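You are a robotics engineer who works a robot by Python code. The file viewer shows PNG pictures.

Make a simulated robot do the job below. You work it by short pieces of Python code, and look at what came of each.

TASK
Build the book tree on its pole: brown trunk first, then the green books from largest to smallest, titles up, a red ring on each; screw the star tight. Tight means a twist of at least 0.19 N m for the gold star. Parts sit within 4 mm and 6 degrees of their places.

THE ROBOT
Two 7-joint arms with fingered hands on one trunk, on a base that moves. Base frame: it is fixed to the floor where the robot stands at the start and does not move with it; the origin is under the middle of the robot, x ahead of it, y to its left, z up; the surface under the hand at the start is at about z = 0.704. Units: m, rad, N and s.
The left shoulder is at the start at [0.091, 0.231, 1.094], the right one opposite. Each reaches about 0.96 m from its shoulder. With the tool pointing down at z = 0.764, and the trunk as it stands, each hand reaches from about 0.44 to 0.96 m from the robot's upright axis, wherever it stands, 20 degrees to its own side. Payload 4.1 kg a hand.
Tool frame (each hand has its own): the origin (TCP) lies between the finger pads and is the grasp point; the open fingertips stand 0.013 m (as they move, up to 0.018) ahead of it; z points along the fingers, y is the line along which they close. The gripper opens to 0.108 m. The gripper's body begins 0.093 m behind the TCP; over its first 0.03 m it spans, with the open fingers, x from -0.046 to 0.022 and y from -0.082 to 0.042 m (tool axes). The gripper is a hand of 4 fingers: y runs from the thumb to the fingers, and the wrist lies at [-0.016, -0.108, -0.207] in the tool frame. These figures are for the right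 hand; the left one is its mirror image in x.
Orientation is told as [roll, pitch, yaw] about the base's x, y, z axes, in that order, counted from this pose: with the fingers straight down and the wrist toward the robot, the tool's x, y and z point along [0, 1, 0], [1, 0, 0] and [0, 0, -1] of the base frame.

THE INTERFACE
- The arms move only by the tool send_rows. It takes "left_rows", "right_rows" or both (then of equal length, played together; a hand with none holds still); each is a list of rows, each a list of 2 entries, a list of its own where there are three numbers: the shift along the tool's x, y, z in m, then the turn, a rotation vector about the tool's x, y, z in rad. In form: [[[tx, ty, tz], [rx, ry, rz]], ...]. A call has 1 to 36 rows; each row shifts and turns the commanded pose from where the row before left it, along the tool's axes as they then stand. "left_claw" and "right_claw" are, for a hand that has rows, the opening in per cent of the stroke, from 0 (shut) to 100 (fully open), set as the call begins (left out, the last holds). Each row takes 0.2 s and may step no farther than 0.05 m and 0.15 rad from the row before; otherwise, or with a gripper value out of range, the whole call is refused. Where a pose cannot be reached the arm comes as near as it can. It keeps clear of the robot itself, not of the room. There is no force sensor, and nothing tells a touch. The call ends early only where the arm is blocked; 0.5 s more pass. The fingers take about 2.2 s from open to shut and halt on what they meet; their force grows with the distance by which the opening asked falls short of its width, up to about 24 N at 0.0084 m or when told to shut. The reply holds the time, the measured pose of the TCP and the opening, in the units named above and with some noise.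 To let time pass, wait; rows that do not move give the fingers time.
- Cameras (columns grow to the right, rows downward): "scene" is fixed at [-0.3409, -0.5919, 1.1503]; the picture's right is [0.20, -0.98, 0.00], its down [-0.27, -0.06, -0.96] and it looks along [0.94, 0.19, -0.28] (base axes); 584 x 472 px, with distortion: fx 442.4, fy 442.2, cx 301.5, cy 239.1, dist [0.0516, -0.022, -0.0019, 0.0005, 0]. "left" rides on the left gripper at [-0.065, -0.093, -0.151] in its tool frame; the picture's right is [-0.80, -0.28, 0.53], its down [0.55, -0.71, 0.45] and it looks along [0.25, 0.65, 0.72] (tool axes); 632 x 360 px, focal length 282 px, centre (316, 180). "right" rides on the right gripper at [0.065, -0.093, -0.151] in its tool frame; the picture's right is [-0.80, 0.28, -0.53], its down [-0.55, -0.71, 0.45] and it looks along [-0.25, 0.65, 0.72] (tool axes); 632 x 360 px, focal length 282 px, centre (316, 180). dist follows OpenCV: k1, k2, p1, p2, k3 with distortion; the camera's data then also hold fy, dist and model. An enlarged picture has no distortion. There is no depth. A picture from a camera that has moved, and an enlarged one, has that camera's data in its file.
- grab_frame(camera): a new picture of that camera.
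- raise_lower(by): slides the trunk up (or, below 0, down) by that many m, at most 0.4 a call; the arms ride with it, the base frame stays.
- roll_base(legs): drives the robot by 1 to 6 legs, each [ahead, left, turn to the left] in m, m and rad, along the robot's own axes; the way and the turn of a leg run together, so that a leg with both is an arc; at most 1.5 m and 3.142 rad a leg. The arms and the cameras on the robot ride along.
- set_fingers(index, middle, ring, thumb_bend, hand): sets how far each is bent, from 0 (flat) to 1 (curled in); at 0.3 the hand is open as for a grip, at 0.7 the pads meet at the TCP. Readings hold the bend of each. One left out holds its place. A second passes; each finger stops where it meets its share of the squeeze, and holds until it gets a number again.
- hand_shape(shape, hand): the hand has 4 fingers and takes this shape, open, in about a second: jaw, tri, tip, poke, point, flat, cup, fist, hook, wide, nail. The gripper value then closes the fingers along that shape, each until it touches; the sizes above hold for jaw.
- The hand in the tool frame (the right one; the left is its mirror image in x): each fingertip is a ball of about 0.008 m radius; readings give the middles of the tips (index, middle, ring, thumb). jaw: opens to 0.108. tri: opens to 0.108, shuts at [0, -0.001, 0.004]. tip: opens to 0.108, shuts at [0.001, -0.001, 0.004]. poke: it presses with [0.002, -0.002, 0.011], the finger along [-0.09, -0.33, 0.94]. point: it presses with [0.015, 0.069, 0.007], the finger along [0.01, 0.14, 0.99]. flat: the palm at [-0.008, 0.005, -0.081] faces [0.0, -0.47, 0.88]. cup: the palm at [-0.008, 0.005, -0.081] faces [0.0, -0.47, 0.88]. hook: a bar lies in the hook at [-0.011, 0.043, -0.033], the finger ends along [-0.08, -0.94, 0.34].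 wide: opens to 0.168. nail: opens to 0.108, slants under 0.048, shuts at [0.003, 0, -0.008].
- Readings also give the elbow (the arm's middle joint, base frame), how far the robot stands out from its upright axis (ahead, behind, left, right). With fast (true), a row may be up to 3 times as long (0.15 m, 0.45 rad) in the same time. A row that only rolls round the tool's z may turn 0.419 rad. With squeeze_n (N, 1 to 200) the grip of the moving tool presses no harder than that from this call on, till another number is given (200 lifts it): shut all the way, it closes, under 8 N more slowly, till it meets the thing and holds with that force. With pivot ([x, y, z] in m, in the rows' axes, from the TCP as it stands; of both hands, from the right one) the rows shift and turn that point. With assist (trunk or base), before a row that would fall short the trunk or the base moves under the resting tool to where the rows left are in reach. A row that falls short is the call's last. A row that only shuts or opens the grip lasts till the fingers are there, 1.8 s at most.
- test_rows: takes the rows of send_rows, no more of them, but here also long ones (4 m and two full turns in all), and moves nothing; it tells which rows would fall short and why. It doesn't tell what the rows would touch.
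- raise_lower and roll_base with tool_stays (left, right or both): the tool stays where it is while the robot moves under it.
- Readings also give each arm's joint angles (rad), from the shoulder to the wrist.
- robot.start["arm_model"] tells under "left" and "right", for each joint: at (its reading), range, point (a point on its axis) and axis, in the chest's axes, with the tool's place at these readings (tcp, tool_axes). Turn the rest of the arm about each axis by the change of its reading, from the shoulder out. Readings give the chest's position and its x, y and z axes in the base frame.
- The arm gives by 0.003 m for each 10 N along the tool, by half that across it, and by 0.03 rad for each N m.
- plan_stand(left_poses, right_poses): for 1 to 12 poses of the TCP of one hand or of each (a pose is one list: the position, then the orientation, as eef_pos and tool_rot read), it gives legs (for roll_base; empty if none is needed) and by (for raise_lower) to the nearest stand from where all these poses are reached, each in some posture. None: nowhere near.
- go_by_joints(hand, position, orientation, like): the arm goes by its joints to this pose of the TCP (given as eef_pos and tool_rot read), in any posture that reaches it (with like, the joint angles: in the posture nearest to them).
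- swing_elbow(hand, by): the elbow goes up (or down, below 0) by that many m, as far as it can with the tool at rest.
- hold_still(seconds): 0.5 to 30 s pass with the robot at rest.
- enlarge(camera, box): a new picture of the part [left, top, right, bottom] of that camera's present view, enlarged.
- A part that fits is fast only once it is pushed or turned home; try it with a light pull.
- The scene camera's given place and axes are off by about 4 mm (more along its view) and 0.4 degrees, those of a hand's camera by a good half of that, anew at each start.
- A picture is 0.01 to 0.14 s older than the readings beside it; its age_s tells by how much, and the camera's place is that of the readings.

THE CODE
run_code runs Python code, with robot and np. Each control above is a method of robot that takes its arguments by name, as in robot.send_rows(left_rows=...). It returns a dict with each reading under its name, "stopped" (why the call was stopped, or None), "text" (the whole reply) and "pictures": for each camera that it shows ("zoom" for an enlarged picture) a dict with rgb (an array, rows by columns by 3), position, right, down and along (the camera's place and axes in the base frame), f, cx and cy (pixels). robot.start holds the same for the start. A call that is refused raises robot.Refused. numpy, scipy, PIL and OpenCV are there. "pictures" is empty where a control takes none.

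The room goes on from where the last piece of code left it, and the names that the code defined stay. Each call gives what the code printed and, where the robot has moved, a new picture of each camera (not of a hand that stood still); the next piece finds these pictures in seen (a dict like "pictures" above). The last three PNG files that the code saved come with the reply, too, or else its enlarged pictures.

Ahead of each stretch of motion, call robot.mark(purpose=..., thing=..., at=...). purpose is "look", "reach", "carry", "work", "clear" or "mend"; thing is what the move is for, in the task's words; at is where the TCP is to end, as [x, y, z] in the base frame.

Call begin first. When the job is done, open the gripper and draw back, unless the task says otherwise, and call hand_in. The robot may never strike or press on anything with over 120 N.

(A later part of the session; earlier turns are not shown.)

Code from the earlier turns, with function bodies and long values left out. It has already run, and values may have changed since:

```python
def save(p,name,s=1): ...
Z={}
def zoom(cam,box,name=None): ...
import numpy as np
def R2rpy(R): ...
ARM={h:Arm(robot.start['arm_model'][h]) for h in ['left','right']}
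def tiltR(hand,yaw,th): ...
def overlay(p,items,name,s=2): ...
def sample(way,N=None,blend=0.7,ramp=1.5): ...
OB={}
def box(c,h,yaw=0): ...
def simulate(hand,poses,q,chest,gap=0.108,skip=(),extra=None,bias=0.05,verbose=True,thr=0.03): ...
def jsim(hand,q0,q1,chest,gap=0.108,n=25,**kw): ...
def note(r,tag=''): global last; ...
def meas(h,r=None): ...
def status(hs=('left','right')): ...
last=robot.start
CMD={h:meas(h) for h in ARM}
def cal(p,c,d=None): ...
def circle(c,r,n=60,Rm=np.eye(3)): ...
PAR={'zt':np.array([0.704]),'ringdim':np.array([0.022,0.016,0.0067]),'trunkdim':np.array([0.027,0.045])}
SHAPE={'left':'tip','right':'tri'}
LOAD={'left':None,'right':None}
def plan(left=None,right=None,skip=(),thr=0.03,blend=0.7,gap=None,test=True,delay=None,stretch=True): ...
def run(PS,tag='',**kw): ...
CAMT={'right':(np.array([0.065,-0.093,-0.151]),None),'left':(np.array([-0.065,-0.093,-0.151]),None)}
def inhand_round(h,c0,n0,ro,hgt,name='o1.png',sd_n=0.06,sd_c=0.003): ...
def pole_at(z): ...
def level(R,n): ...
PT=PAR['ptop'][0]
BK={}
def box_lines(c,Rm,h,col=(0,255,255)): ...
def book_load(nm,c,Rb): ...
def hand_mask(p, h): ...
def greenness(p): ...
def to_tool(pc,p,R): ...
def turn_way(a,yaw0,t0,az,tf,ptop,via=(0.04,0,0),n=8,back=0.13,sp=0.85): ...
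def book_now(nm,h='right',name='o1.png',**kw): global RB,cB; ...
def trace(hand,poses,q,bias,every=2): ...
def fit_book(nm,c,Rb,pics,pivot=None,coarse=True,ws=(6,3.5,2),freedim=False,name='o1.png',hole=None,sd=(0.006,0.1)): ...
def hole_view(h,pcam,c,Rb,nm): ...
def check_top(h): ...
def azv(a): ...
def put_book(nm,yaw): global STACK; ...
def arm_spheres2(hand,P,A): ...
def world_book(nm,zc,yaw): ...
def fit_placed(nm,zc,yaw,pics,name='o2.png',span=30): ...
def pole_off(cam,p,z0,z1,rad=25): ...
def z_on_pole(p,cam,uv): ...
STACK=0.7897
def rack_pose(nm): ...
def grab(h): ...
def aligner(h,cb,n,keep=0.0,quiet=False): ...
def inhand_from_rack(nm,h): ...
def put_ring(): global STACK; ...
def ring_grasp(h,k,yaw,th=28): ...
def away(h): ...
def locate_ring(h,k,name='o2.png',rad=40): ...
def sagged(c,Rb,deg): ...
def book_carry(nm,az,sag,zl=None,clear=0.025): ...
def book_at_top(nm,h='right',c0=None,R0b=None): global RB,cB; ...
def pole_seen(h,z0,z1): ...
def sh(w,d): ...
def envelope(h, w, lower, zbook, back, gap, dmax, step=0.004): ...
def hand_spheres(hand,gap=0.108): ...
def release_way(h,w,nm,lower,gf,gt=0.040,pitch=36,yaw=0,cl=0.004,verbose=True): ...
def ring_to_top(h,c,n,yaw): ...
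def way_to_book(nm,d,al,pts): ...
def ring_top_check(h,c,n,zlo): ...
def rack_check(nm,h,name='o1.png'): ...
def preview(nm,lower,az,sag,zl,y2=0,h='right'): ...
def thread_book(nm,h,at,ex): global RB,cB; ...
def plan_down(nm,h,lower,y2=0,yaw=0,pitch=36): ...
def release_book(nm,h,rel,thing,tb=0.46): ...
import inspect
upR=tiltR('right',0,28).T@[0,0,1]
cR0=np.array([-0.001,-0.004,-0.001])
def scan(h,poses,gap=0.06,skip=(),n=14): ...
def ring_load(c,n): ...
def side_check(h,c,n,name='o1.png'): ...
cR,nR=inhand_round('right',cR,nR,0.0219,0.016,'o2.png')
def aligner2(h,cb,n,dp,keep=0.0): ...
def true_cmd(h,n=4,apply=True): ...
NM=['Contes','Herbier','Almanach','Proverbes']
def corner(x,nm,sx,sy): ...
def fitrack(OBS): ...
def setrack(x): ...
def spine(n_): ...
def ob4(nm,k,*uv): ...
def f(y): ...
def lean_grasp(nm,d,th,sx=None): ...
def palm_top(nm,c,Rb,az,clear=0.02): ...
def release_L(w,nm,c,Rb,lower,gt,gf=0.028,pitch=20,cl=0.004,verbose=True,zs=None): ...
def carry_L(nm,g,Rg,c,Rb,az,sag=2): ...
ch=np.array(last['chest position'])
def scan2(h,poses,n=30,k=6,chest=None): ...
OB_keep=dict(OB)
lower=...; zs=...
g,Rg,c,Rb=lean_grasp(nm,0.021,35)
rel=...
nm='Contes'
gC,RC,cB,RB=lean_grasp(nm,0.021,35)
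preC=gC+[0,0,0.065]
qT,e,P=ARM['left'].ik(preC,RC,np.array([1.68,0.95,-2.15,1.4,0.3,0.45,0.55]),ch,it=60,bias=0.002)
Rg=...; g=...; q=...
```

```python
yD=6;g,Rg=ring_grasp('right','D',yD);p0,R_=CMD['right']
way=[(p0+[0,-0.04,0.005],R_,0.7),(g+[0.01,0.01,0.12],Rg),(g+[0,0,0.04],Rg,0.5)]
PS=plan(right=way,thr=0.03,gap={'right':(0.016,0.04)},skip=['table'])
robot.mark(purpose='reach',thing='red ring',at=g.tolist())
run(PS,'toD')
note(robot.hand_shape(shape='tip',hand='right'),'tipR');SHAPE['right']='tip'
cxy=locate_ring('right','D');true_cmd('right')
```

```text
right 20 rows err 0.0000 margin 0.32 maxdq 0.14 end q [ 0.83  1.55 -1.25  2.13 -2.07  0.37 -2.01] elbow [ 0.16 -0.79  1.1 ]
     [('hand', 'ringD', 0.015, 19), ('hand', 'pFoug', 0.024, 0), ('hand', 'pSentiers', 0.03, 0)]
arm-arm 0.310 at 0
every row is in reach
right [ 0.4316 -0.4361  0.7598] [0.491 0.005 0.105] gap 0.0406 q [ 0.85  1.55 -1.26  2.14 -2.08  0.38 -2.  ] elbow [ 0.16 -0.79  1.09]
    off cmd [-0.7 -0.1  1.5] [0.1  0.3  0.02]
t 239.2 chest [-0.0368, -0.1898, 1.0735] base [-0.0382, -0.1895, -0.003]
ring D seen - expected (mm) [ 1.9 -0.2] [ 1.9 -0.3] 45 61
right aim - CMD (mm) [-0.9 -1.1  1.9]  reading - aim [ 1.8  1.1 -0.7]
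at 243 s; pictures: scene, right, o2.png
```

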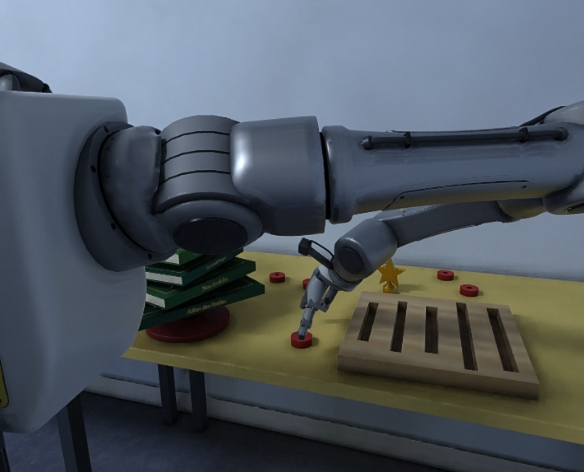

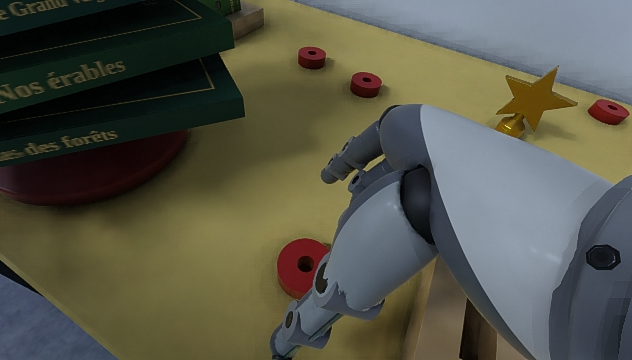

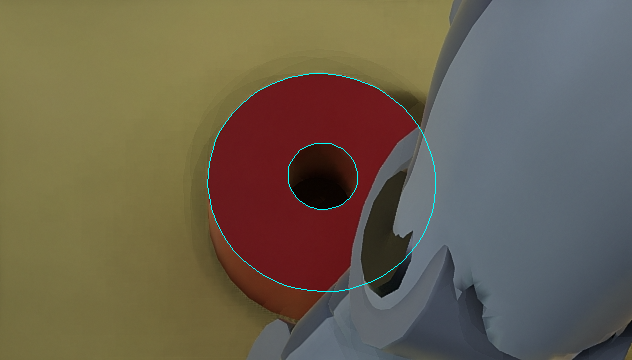

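```python
Z['RS3']=robot.grab_frame(camera='right')['pictures']['right'];Z['RS3z']=zoom('right',[470,50,632,150])
def pose_from_pic(h,pic):
    M=np.c_[pic['right'],pic['down'],pic['along']];u,_,v=np.linalg.svd(M@CAMT[h][1].T);R=u@v;return np.array(pic['position'])-R@CAMT[h][0],R
def pinch_ring(k,yaw,cxy,th=28,h='right'):
    global cR,nR
    PAR['ring'+k]=cxy;g,Rg=ring_grasp(h,k,yaw,th);CMD[h]=((CMD[h][0]+meas(h)[0]*2)/3,CMD[h][1])
    PS=plan(**{h:[(g+[0,0,0.02],Rg,0.2),(g,Rg,0.2)]},thr=0.0,gap={h:0.062},test=False,blend=0.3);run(PS,'d'+k,**{h+'_claw':58})
    c2=locate_ring(h,k);p,R=pose_from_pic(h,robot.grab_frame(camera=h)['pictures'][h]);d=(g+np.r_[c2-PAR['ring'+k],0]-p)*[0.8,0.8,0.6];print('fix',np.round(d*1000,1))
    if np.linalg.norm(d)>0.006: print('LARGE');return
    if np.linalg.norm(d)<0.001: d*=0
    run({h:[(CMD[h][0]+d,CMD[h][1])]*5},'g'+k,**{h+'_claw':0},squeeze_n=12);print(last[h+'_fingertips'])
    OB.pop('ring'+k);cR,nR=inhand_round(h,np.array([-0.001,-0.003,-0.003]),tiltR(h,0,th).T@[0,0,1],0.0219,0.016,'o2.png');LOAD[h]=ring_load(cR,nR)
pinch_ring('D',yD,cxy)
```

```text
right 7 rows err 0.0000 margin 0.38 maxdq 0.02 end q [ 0.77  1.49 -1.25  2.08 -2.19  0.35 -1.96] elbow [ 0.17 -0.79  1.07]
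     []
arm-arm 0.321 at 0
right [ 0.4339 -0.4376  0.7202] [0.488 0.009 0.105] gap 0.0646 q [ 0.76  1.48 -1.24  2.09 -2.2   0.36 -1.95] elbow [ 0.17 -0.79  1.06]
    off cmd [-0.4 -1.4  1.9] [-0.09  0.51  0.02]
t 247.0 chest [-0.0371, -0.1895, 1.0736] base [-0.0382, -0.1895, -0.003]
ring D seen - expected (mm) [0.6 1.7] [0.6 1.6] 43 60
fix [0.8 0.  0.3]
right [ 0.4327 -0.4362  0.7187] [0.488 0.009 0.107] gap 0.0324 q [ 0.76  1.48 -1.24  2.09 -2.2   0.37 -1.95] elbow [ 0.17 -0.79  1.06]
    off cmd [-1.6 -0.   0.4] [-0.09  0.51  0.13]
t 249.9 chest [-0.0372, -0.1896, 1.0735] base [-0.0382, -0.1895, -0.003]
[[0.0008, 0.0153, 0.0045], [-0.0102, -0.0029, -0.06], [-0.027, -0.0061, -0.0683], [-0.0037, -0.0377, 0.003]]
right top centre [ 2.4 -9.9 -2.6] n [ 0.4634 -0.0209 -0.8859] tilt from prior 1.3 deg inliers 56 41
at 250 s; pictures: scene, right, o2.png
```

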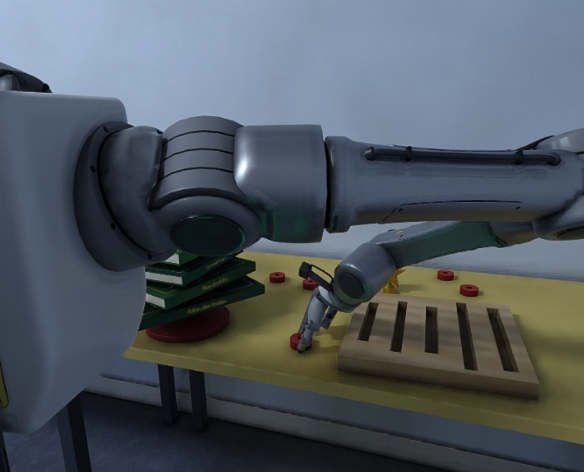

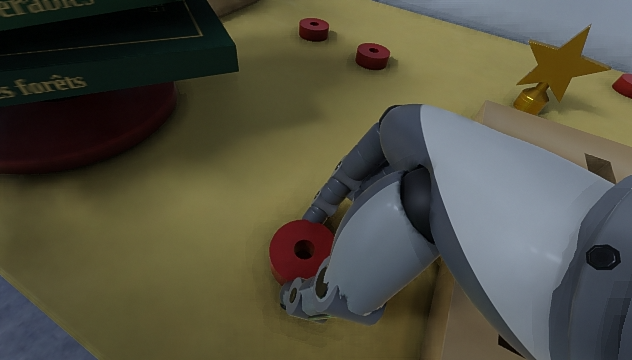

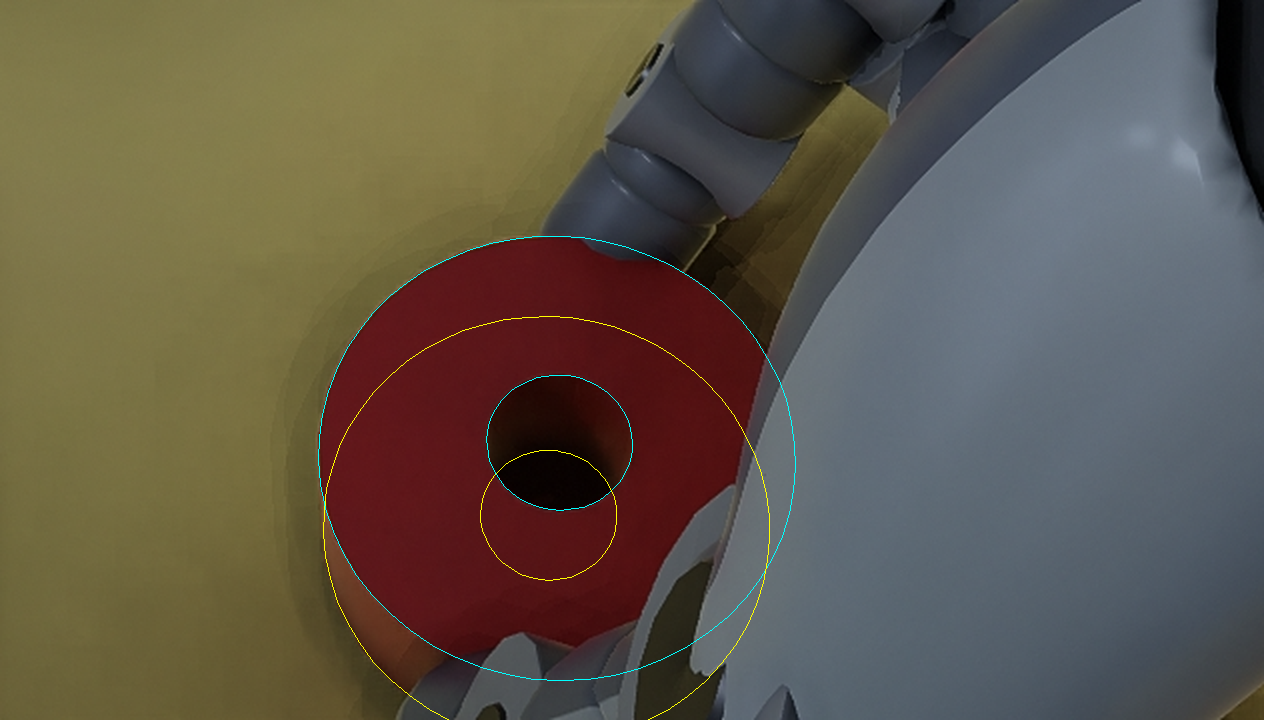

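```python
robot.mark(purpose='reach',thing='sixth green book',at=gC.tolist())
r=note(robot.go_by_joints(hand='left',position=preC.tolist(),orientation=[float(a) for a in R2rpy(RC)],like=qT.tolist()),'toContes');CMD['left']=(preC,RC);status(['left'])
note(robot.hand_shape(shape='tri',hand='left'),'triL');SHAPE['left']='tri';print(last['left_fingertips'])
true_cmd('left',apply=False)
pc=grab('left');Z['C1']=pc
overlay(pc,sum([box_lines(*rack_pose(n_),np.array([BK[n_]['L'],BK[n_]['t'],BK[n_]['W']])/2) for n_ in NM],[]),'o1.png',2)
```

```text
left [ 0.7381 -0.0027  0.8706] [ 0.609 -0.002 -1.672] gap 0.0747 q [ 1.73  1.   -2.21  1.43  0.25  0.43  0.64] elbow [0.36 0.24 1.19]
    off cmd [-0.2  1.   0.4] [-0.1   0.12  0.02]
t 253.8 chest [-0.037, -0.1907, 1.074] base [-0.0382, -0.1895, -0.003]
[[-0.0092, 0.0577, 0.0047], [0.0086, 0.0549, 0.0049], [0.0274, -0.0071, -0.0596], [0.0065, -0.0613, 0.0021]]
left aim - CMD (mm) [-0.1 -0.9  0.4]  reading - aim [-0.2  1.9  0.1]
at 255 s; pictures: scene, left, o1.png
```

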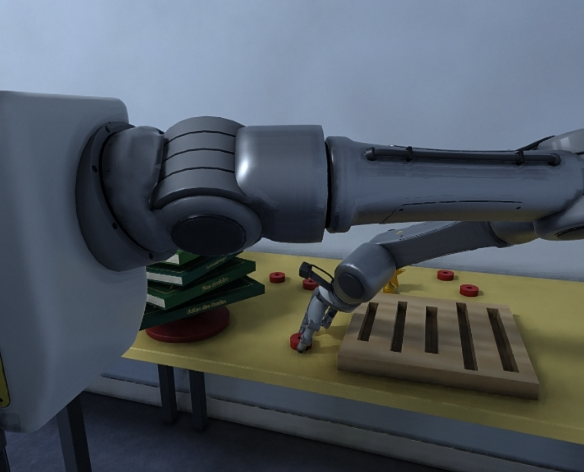

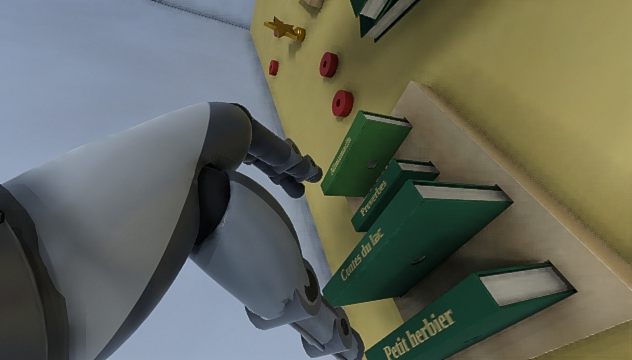

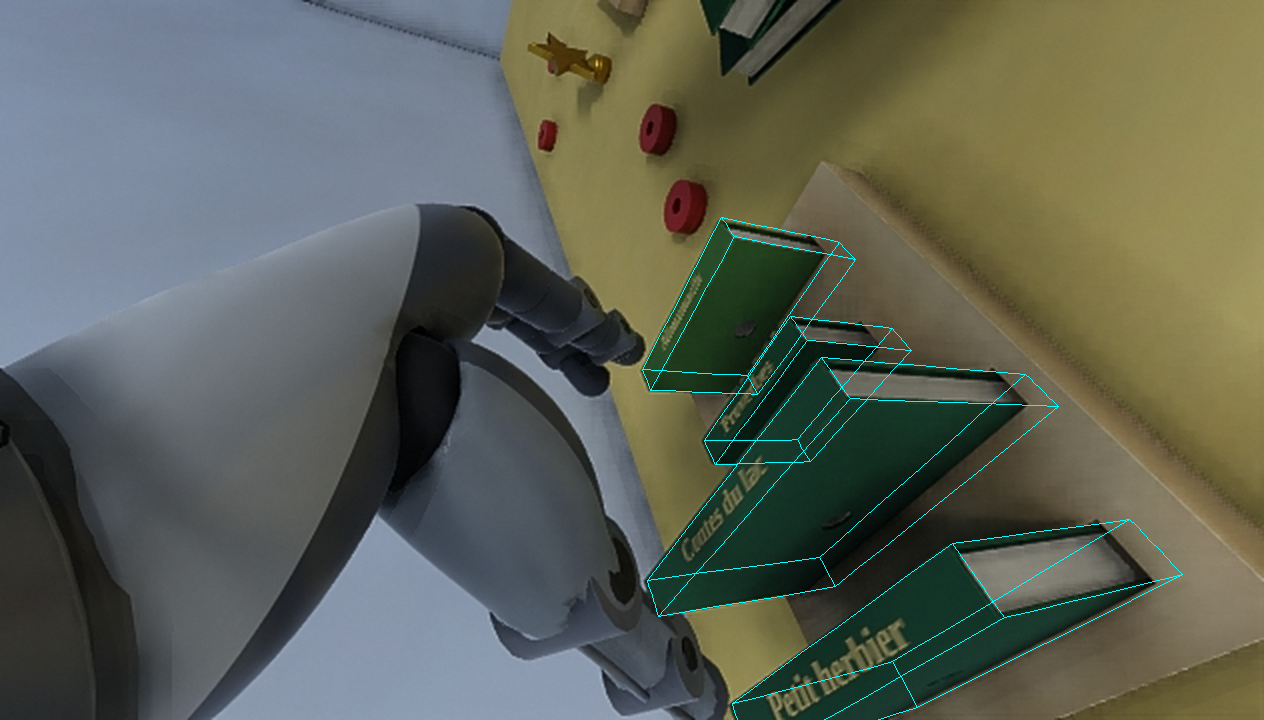

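```python
p0,R_=CMD['right'];tw=ring_to_top('right',cR,nR,25)
way=[(p0+[0,0.002,0.04],R_,0.45),(p0+[0.02,0.03,0.22],level(tiltR('right',16,28),nR))]+tw[:-1]+[(tw[-1][0],tw[-1][1],0.15)]
PS=plan(right=way,left=[(gC+[0,0,0.035],RC,0.15),(gC,RC,0.12)],thr=0.03,skip=['table'],gap={'left':0.036,'right':0.04})
Q=trace('right',PS['right'],np.array(last['right_joint angles']),0.002);print(np.abs(np.diff(Q,axis=0)).max())
if np.abs(np.diff(Q,axis=0)).max()<0.3:
    robot.mark(purpose='carry',thing='red ring to the pole top (left hand reaches for the sixth book)',at=PS['right'][-1][0].tolist())
    run(PS,'upD',left_claw=34);cR,nR,at,o=ring_top_check('right',cR,nR,0.96);true_cmd('right',apply=False)
```

```text
left 24 rows err 0.0000 margin 0.35 maxdq 0.01 end q [ 1.58  0.94 -2.12  1.37  0.24  0.39  0.56] elbow [0.37 0.25 1.14]
     [('hand', 'Herbier', 0.007, 23), ('hand', 'Contes', 0.008, 23), ('hand', 'Proverbes', 0.023, 23)]
right 24 rows err 0.0000 margin 0.37 maxdq 0.21 end q [ 1.78  1.05 -1.18  1.77 -1.29  1.02 -2.21] elbow [ 0.34 -0.63  1.24]
     [('load', 'pole', 0.013, 23), ('hand', 'pole', 0.016, 23)]
arm-arm 0.282 at 23
every row is in reach
0.20721413859343518
left [ 0.7394 -0.0049  0.8042] [ 0.609 -0.001 -1.674] gap 0.0367 q [ 1.58  0.96 -2.12  1.4   0.25  0.37  0.55] elbow [0.37 0.25 1.14]
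    off cmd [ 1.1 -1.2 -1. ] [-0.05  0.11 -0.09]
right [ 0.4817 -0.1715  1.1303] [0.486 0.02  0.432] gap 0.032 q [ 1.77  1.04 -1.15  1.79 -1.32  1.03 -2.18] elbow [ 0.34 -0.63  1.24]
    off cmd [-0.6  0.1 -1.5] [ 0.23  0.05 -0.25]
t 260.9 chest [-0.035, -0.1895, 1.0738] base [-0.0382, -0.1895, -0.003]
right top centre [ 2.3 -9.7 -2.3] n [ 0.461  -0.0194 -0.8872] tilt from prior 0.2 deg inliers 54 39
hole off axis (mm) [-0.5  0.4] z 1.1176 tilt 0.4 deg
right pole offset 3.15 mm along [-0.56  0.83] width 12.2
right aim - CMD (mm) [ 0.1  0.6 -2.1]  reading - aim [-0.7 -0.4  0.6]
at 261 s; pictures: scene, right, left, o2.png
```

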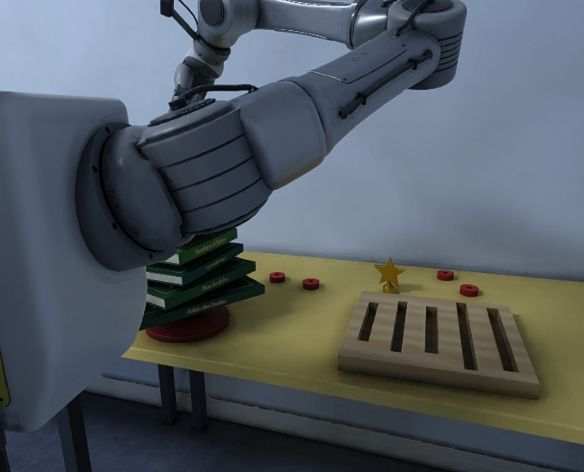

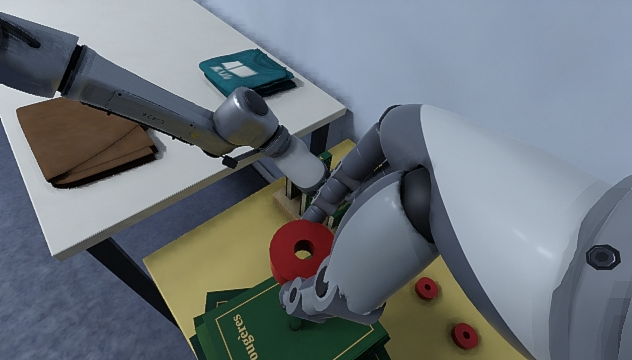

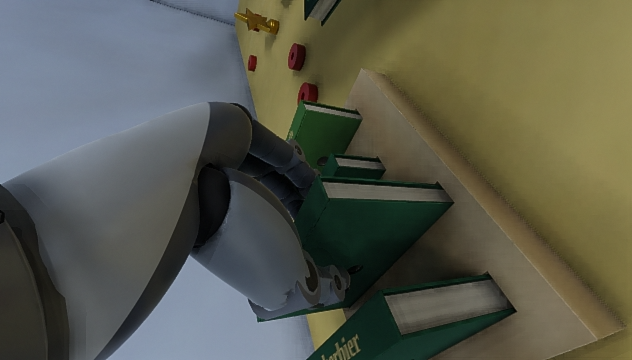

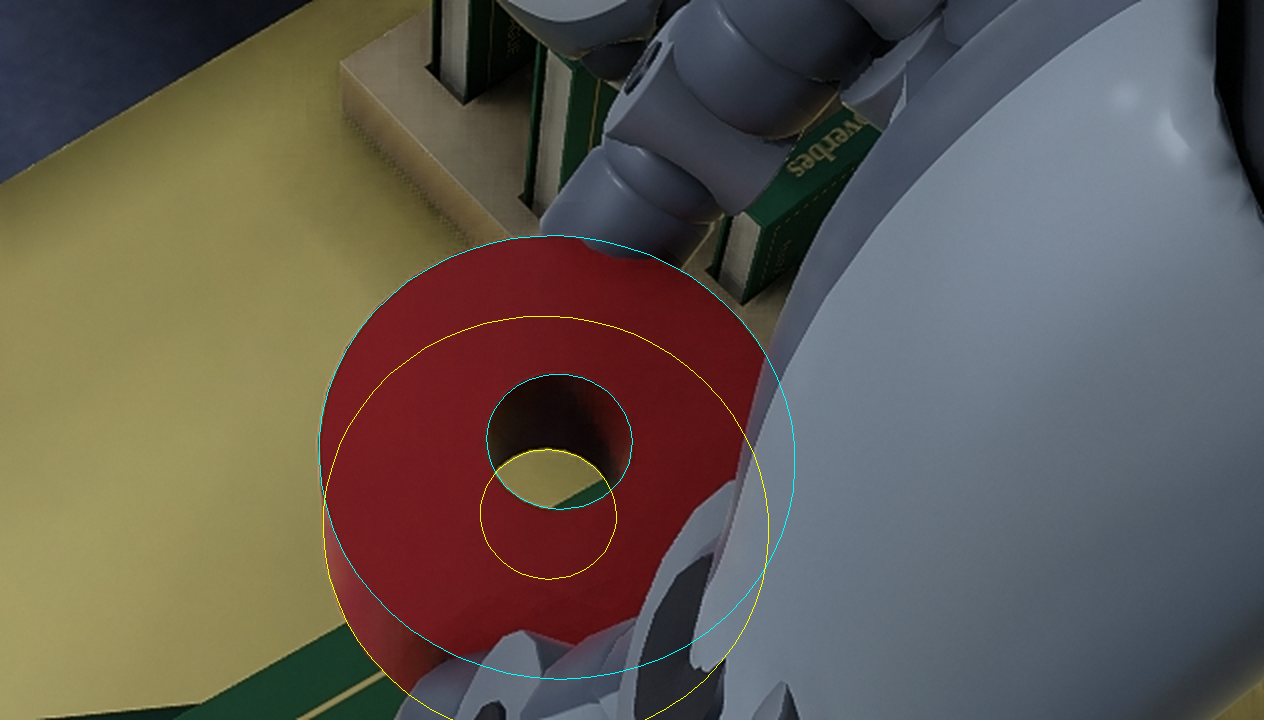

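```python
z=cal(zoom('right',[262,295,332,345]),'right')
overlay(z,[('line',circle(pole_at(STACK),0.006)),('line',circle(pole_at(STACK),0.0072),(255,255,0)),('line',circle(pole_at(STACK+0.02),0.006))],'o1.png',2)
zs_=zoom('scene',[140,40,240,130]);save(zs_,'o2.png',1)
```

```text
at 261 s; pictures: o1.png, o2.png
```

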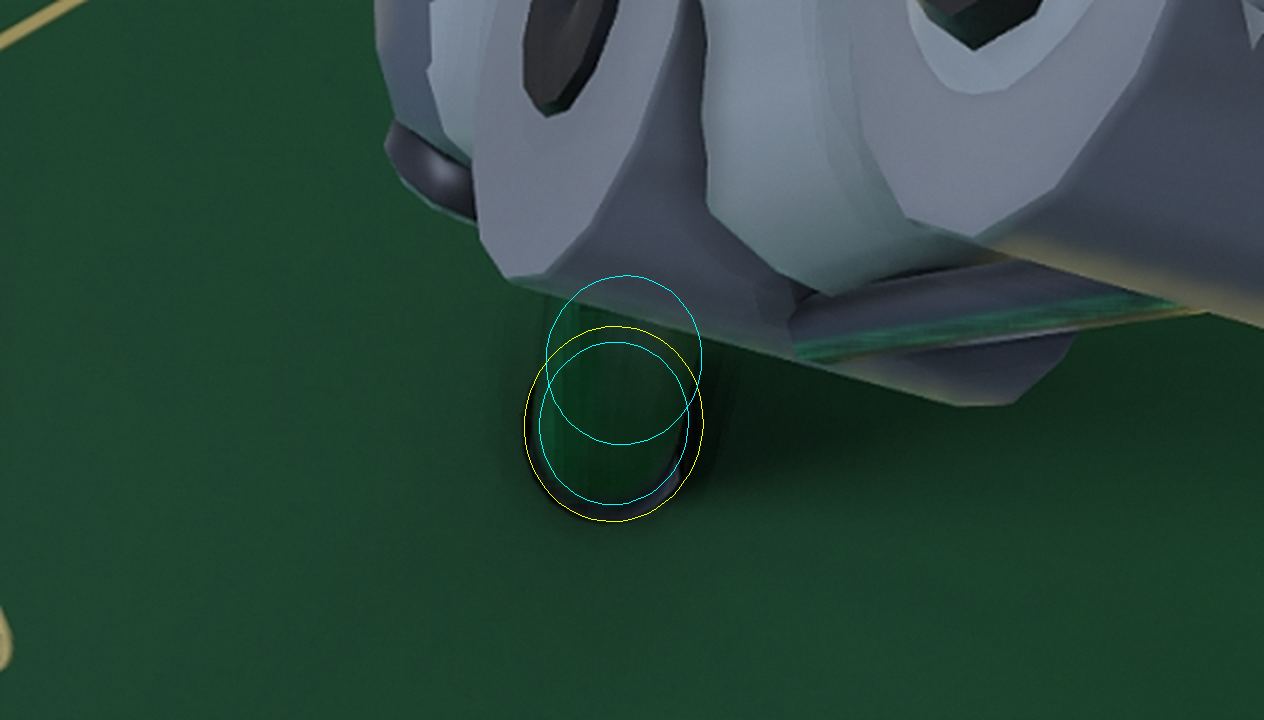

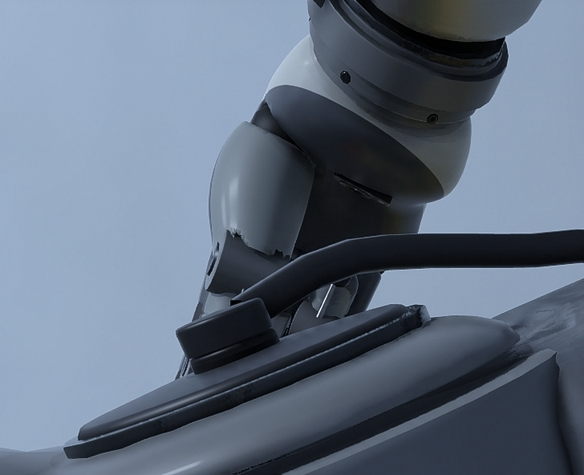

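```python
def thread_ring(at,tag,ex=(0,0),h='right',**other):
    global cR,nR
    ex=np.array(ex,float);zin=max(PT-0.04,STACK+0.012)
    robot.mark(purpose='carry',thing='red ring down the pole onto the book',at=at(STACK+0.001)[0].tolist())
    PS=plan(**{h:[sh(at(PT+0.006,0.1),ex),sh(at(max(PT-0.02,zin+0.004),0.14),ex),sh(at(zin,0.3),ex)]},blend=0.3,test=False,thr=0.0);run(PS,'in'+tag)
    c0=cR.copy();cR,nR=inhand_round(h,cR,nR,0.0219,0.016,'o2.png');print('moved in hand',np.round((cR-c0)*1000,1));return aligner(h,cR-nR*0.016,nR,keep=0.6)
at=thread_ring(at,'D',(-0.2,0.1))
```

```text
right 9 rows err 0.0000 margin 0.66 maxdq 0.02 end q [ 1.7   1.05 -1.19  1.85 -1.39  0.97 -2.16] elbow [ 0.35 -0.63  1.21]
     [('hand', 'pole', -0.0, 8), ('load', 'pole', -0.0, 4)]
arm-arm 0.262 at 8
right [ 0.4826 -0.1726  1.08  ] [0.476 0.025 0.432] gap 0.0305 q [ 1.71  1.05 -1.2   1.87 -1.4   0.96 -2.14] elbow [ 0.35 -0.63  1.22]
    off cmd [ 0.1 -0.8 -1.6] [-0.07  0.27 -0.24]
t 263.1 chest [-0.0341, -0.1888, 1.0744] base [-0.0382, -0.1895, -0.003]
right top centre [ 2.4 -9.3 -2.1] n [ 0.4918 -0.0043 -0.8707] tilt from prior 2.2 deg inliers 54 31
moved in hand [0.1 0.4 0.2]
hole off axis (mm) [ 0.7 -1.2] z 1.0672 tilt 2.5 deg
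at 263 s; pictures: scene, right, o2.png
```

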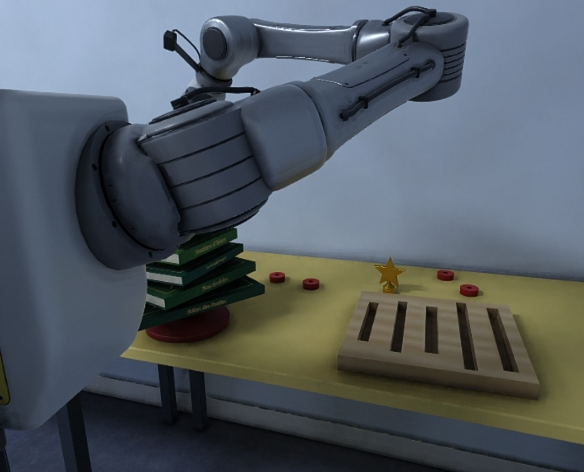

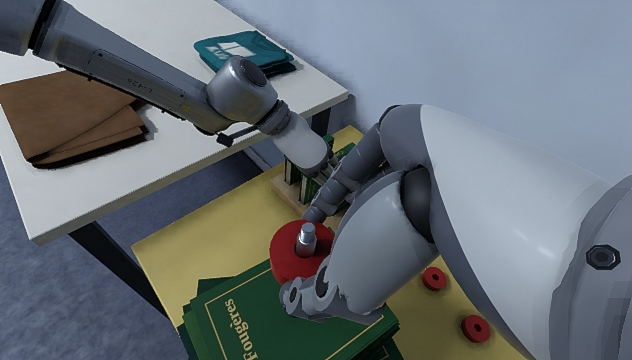

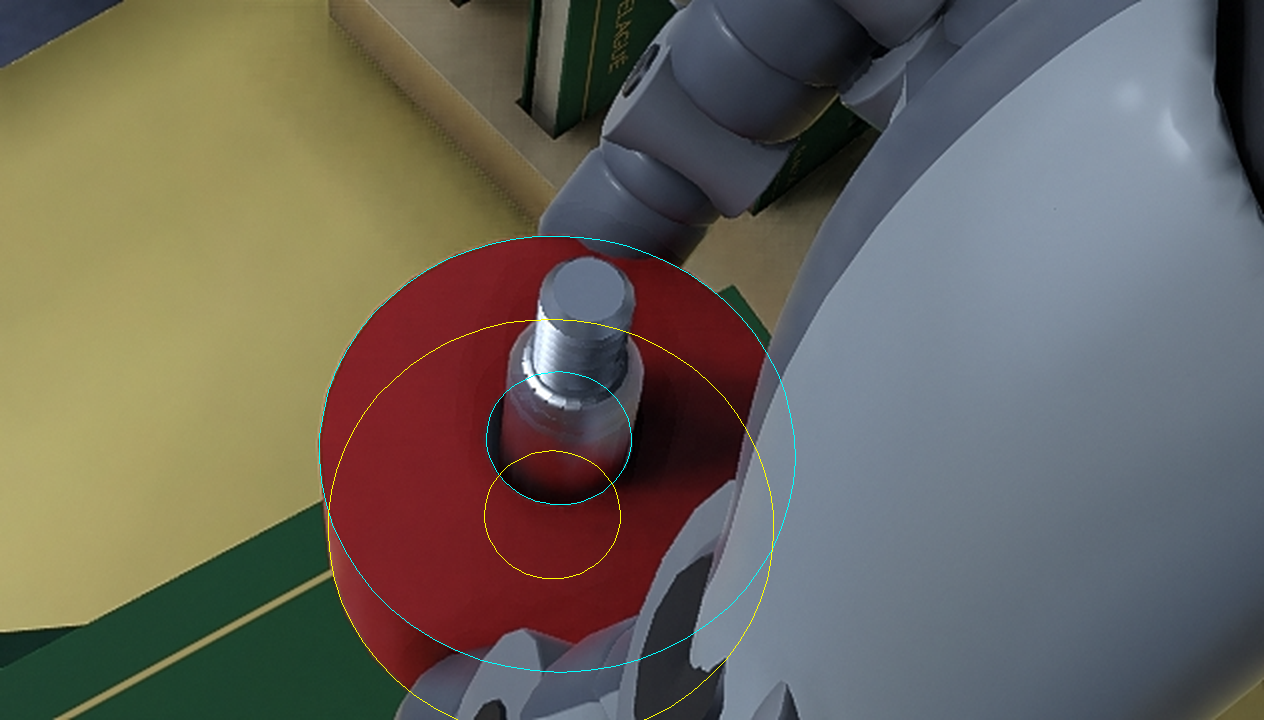

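```python
nR=nR*0.3+np.array([0.461,-0.0194,-0.8872])*0.7;nR/=np.linalg.norm(nR);at=aligner('right',cR-nR*0.016,nR,keep=0.6)
def seat_ring(at,tag,h='right'):
    z0=(CMD[h][0]-at(0)[0])[2];w=[at(STACK+0.018,.6)] if z0>STACK+0.03 else []
    PS=plan(**{h:w+[at(STACK+0.001,.2)]},blend=0.3,thr=0.0,test=False);run(PS,'down'+tag)
    c3,n3=inhand_round(h,cR,nR,0.0219,0.016,'o2.png');p,R=meas(h);dz=(p+R@(c3-n3*0.016))[2]-STACK;print('above seat %.1f mm'%(dz*1000));return abs(dz)<0.005
def swap(nm,tag):
    global cB,RB
    cB,RB=inhand_from_rack(nm,'left');robot.mark(purpose='clear',thing='red ring (left hand grips the next green book)',at=CMD['right'][0].tolist())
    run({'left':[CMD['left']],'right':[CMD['right']]},'g'+tag,right_claw=68,left_claw=0,squeeze_n=200);LOAD['right']=None;put_ring();OB.pop(nm);LOAD['left']=book_load(nm,cB,RB)
    print(last['left_fingertips'],last['right_fingertips'])
if seat_ring(at,'D'): swap('Contes','Contes')
```

```text
hole off axis (mm) [ 0.7 -0.8] z 1.0672 tilt 1.0 deg
right 8 rows err 0.0000 margin 0.55 maxdq 0.06 end q [ 1.53  1.02 -1.31  1.96 -1.66  0.77 -2.04] elbow [ 0.36 -0.64  1.16]
     [('hand', 'pole', -0.001, 7), ('load', 'pole', -0.0, 5)]
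arm-arm 0.208 at 7
right [ 0.4803 -0.1725  0.9516] [0.485 0.017 0.435] gap 0.0309 q [ 1.54  1.01 -1.31  1.97 -1.67  0.78 -2.02] elbow [ 0.36 -0.64  1.16]
    off cmd [-2.1 -0.9 -1.2] [-0.37  0.27 -0.07]
t 265.2 chest [-0.0353, -0.1901, 1.073] base [-0.0382, -0.1895, -0.003]
right top centre [ 2.5 -9.2 -3.4] n [ 0.4693 -0.0056 -0.883 ] tilt from prior 0.5 deg inliers 47 27
above seat 2.7 mm
left [ 0.7396 -0.005   0.8042] [ 0.609 -0.001 -1.674] gap 0.0113 q [ 1.58  0.96 -2.12  1.4   0.25  0.37  0.55] elbow [0.37 0.25 1.14]
    off cmd [ 1.3 -1.3 -1. ] [-0.05  0.11 -0.09]
right [ 0.4805 -0.1715  0.9518] [0.483 0.019 0.435] gap 0.0737 q [ 1.55  1.01 -1.31  1.97 -1.67  0.78 -2.02] elbow [ 0.36 -0.64  1.16]
    off cmd [-1.9  0.1 -1. ] [-0.52  0.32 -0.07]
t 267.4 chest [-0.0356, -0.1902, 1.073] base [-0.0382, -0.1895, -0.003]
[[-0.0093, 0.0105, 0.0027], [0.0073, 0.0126, 0.0047], [0.0274, -0.0086, -0.0654], [0.0, -0.0138, 0.0019]] [[-0.0003, 0.0454, 0.0045], [-0.0094, -0.0036, -0.0507], [-0.0275, -0.0081, -0.0599], [-0.0052, -0.0485, 0.0019]]
at 267 s; pictures: scene, right, left, o2.png
```

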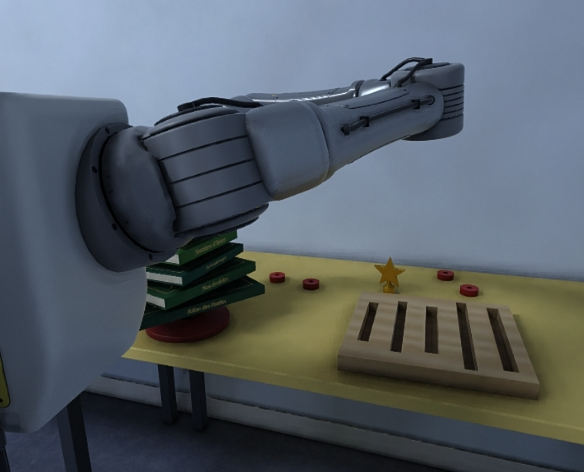

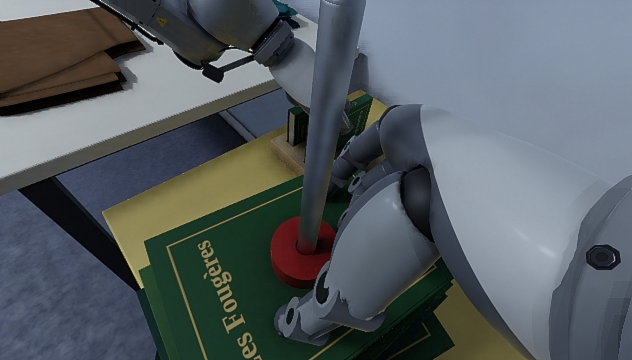

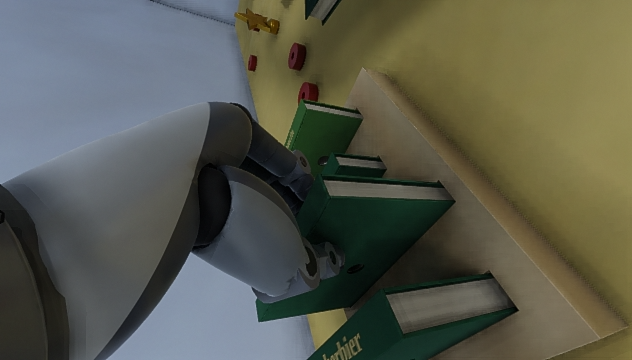

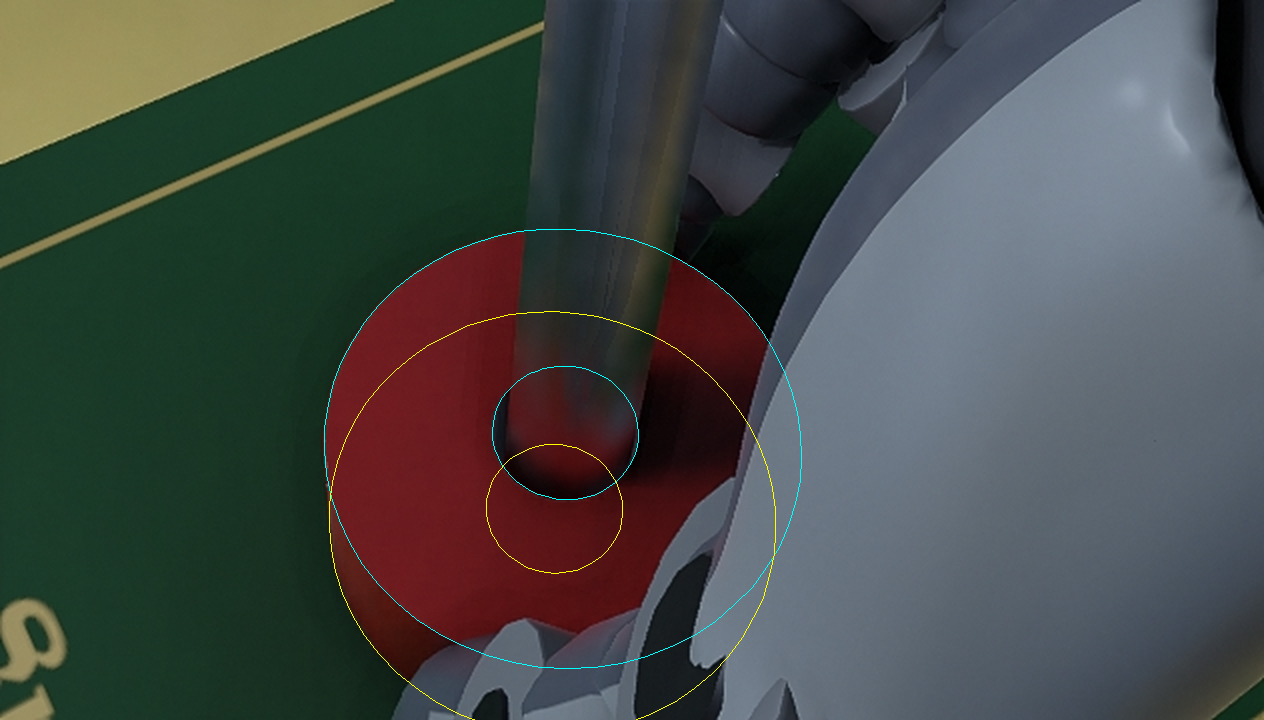

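```python
ch=np.array(last['chest position']);qR=np.array(last['right_joint angles']);p0,R_=CMD['right'];aw=away('right')
def way_to_ring(k,yaw,th=28):
    g,Rg=ring_grasp('right',k,yaw,th);p0,R_=CMD['right'];aw=away('right');a=p0+aw*0.085+[0,0,0.035]
    return [(p0+aw*0.04+[0,0,0.018],R_,0.45),(a,R_,0.8),(np.r_[(a*0.3+g*0.7)[:2],0.88],tiltR('right',yaw*0.8+5,th)),(g+[0,0,0.08],Rg),(g+[0,0,0.04],Rg,0.4)],g,Rg
def way_ring_up(g,Rg,yaw,c,n,yp=25):
    tw=ring_to_top('right',c,n,yp)
    return [(g+[0,0,0.04],Rg,0.45),(np.r_[(g*0.8+tw[0][0]*0.2)[:2],0.90],level(tiltR('right',yaw*0.6+yp*0.4,28),n))]+tw[:-1]+[(tw[-1][0],tw[-1][1],0.15)]
for k in 'AB':
  for yaw in (-35,-20,-5):
    print(k,yaw);way,g,Rg=way_to_ring(k,yaw)
    q,_=simulate('right',sample([CMD['right']]+way+[(g,Rg,0.3)]),qR,ch,gap=0.065,bias=0.002,thr=0.04,skip=['table','ring'+k,'pFoug','pring0.937'])
    q,_=simulate('right',sample([(g,Rg)]+way_ring_up(g,Rg,yaw,cR0,upR)),q,ch,gap=0.04,bias=0.002,thr=0.04,skip=['table','ring'+k])
```

```text
A -35
right 20 rows err 0.0000 margin 0.49 maxdq 0.18 end q [ 1.31  0.7  -1.47  1.25 -2.38  0.87 -1.15] elbow [ 0.41 -0.56  1.03]
     [('hand', 'pole', 0.017, 0), ('hand', 'pSentiers', 0.019, 7), ('hand', 'pring0.902', 0.026, 0), ('hand', 'ringB', 0.028, 19), ('arm', 'pVerger', 0.03, 19), ('arm', 'pSentiers', 0.03, 19), ('hand', 'pVerger', 0.033, 19)]
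right 25 rows err 0.0000 margin 0.50 maxdq 0.17 end q [ 1.79  1.07 -1.18  1.81 -1.29  1.   -2.19] elbow [ 0.34 -0.63  1.24]
     [('hand', 'pole', 0.021, 24), ('arm', 'pSentiers', 0.031, 0), ('hand', 'ringB', 0.031, 0), ('arm', 'pVerger', 0.034, 0), ('hand', 'pVerger', 0.036, 0)]
A -20
right 18 rows err 0.0000 margin 0.56 maxdq 0.16 end q [ 1.28  0.74 -1.46  1.18 -2.18  0.62 -1.55] elbow [ 0.4  -0.58  1.03]
     [('hand', 'pole', 0.017, 0), ('hand', 'pSentiers', 0.02, 6), ('hand', 'pring0.902', 0.026, 0), ('hand', 'ringB', 0.034, 17)]
right 25 rows err 0.0000 margin 0.65 maxdq 0.15 end q [ 1.79  1.07 -1.19  1.81 -1.29  1.   -2.19] elbow [ 0.34 -0.63  1.24]
     [('hand', 'pole', 0.021, 24), ('hand', 'ringB', 0.037, 0)]
A -5
right 18 rows err 0.0000 margin 0.56 maxdq 0.12 end q [ 1.2   0.75 -1.41  1.04 -1.69  0.46 -2.29] elbow [ 0.39 -0.59  1.01]
     [('hand', 'pole', 0.017, 0), ('hand', 'pSentiers', 0.022, 6), ('hand', 'pring0.902', 0.026, 0), ('hand', 'ringB', 0.035, 17)]
right 25 rows err 0.0000 margin 0.56 maxdq 0.07 end q [ 1.78  1.06 -1.16  1.81 -1.31  1.01 -2.19] elbow [ 0.34 -0.63  1.24]
     [('hand', 'pole', 0.021, 24), ('hand', 'ringB', 0.039, 0)]
B -35
right 20 rows err 0.0000 margin 0.47 maxdq 0.17 end q [ 1.23  0.93 -1.44  1.42 -2.39  0.81 -1.19] elbow [ 0.36 -0.65  1.04]
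     [('hand', 'pole', 0.017, 0), ('hand', 'pring0.902', 0.026, 0), ('hand', 'pSentiers', 0.038, 7)]
right 25 rows err 0.0000 margin 0.48 maxdq 0.19 end q [ 1.81  1.08 -1.22  1.81 -1.28  0.98 -2.2 ] elbow [ 0.33 -0.63  1.25]
     [('hand', 'pole', 0.021, 24)]
B -20
right 18 rows err 0.0000 margin 0.56 maxdq 0.14 end q [ 1.19  0.96 -1.44  1.33 -2.13  0.54 -1.66] elbow [ 0.35 -0.66  1.04]
     [('hand', 'pole', 0.017, 0), ('hand', 'pring0.902', 0.026, 0)]
right 25 rows err 0.0000 margin 0.64 maxdq 0.16 end q [ 1.81  1.08 -1.21  1.81 -1.28  0.98 -2.2 ] elbow [ 0.33 -0.63  1.25]
     [('hand', 'pole', 0.021, 24)]
B -5
right 18 rows err 0.0000 margin 0.50 maxdq 0.10 end q [ 1.09  0.95 -1.36  1.17 -1.54  0.42 -2.5 ] elbow [ 0.34 -0.67  1.01]
     [('hand', 'pole', 0.017, 0), ('hand', 'pring0.902', 0.026, 0)]
right 25 rows err 0.0000 margin 0.42 maxdq 0.06 end q [ 1.78  1.07 -1.17  1.81 -1.3   1.01 -2.19] elbow [ 0.34 -0.63  1.24]
     [('hand', 'pole', 0.021, 24)]
at 267 s; pictures: none, as the robot has not moved
```

```python
nm='Contes';yA=-10;way,g,Rg=way_to_ring('A',yA);way[2]=(way[2][0]+[0,-0.01,0.03],way[2][1]);pl,Rl=CMD['left']
PS=plan(right=way,left=[(pl+[0,0,0.03],Rl,0.35),(pl+[0,0,0.12],Rl,0.8)],thr=0.03,skip=['table','rackL'],gap={'right':0.074},blend=0.5)
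robot.mark(purpose='carry',thing='sixth green book out of the rack (right hand reaches for a red ring)',at=PS['left'][-1][0].tolist())
run(PS,'liftContes');book_now(nm,'left');cxy=locate_ring('right','A')
```

```text
left 15 rows err 0.0000 margin 0.30 maxdq 0.03 end q [ 1.85  1.   -2.27  1.41  0.21  0.5   0.74] elbow [0.35 0.24 1.23]
     [('hand', 'Herbier', 0.016, 0)]
right 15 rows err 0.0000 margin 0.56 maxdq 0.11 end q [ 1.29  0.79 -1.44  1.15 -1.86  0.54 -1.99] elbow [ 0.39 -0.6   1.04]
     [('hand', 'pring0.937', 0.005, 0), ('hand', 'pFoug', 0.006, 0), ('hand', 'pole', 0.02, 0), ('hand', 'pring0.902', 0.028, 0)]
arm-arm 0.193 at 0
every row is in reach
left [ 0.7383 -0.0032  0.9236] [ 0.608  0.    -1.674] gap 0.0104 q [ 1.85  1.02 -2.26  1.43  0.2   0.49  0.74] elbow [0.35 0.24 1.22]
    off cmd [-0.   0.5 -1.6] [ 0.02  0.16 -0.09]
right [ 0.7529 -0.3048  0.7547] [ 0.483  0.004 -0.176] gap 0.073 q [ 1.28  0.8  -1.42  1.18 -1.9   0.56 -1.96] elbow [ 0.39 -0.61  1.04]
    off cmd [-3.3 -0.5 -3.6] [-0.28  0.28 -0.08]
t 270.9 chest [-0.0347, -0.1896, 1.0721] base [-0.0382, -0.1895, -0.003]
Contes pts 81 inl 76 c [-0.  -2.7 45.1] +- [0.2 0.2 0.3] turn [ 1.8 -4.1 -1.6] dims [151.5  17.4 112.1]
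ring A seen - expected (mm) [0.9 0.3] [0.8 0.2] 39 61
at 271 s; pictures: scene, right, left, o1.png, o2.png
```

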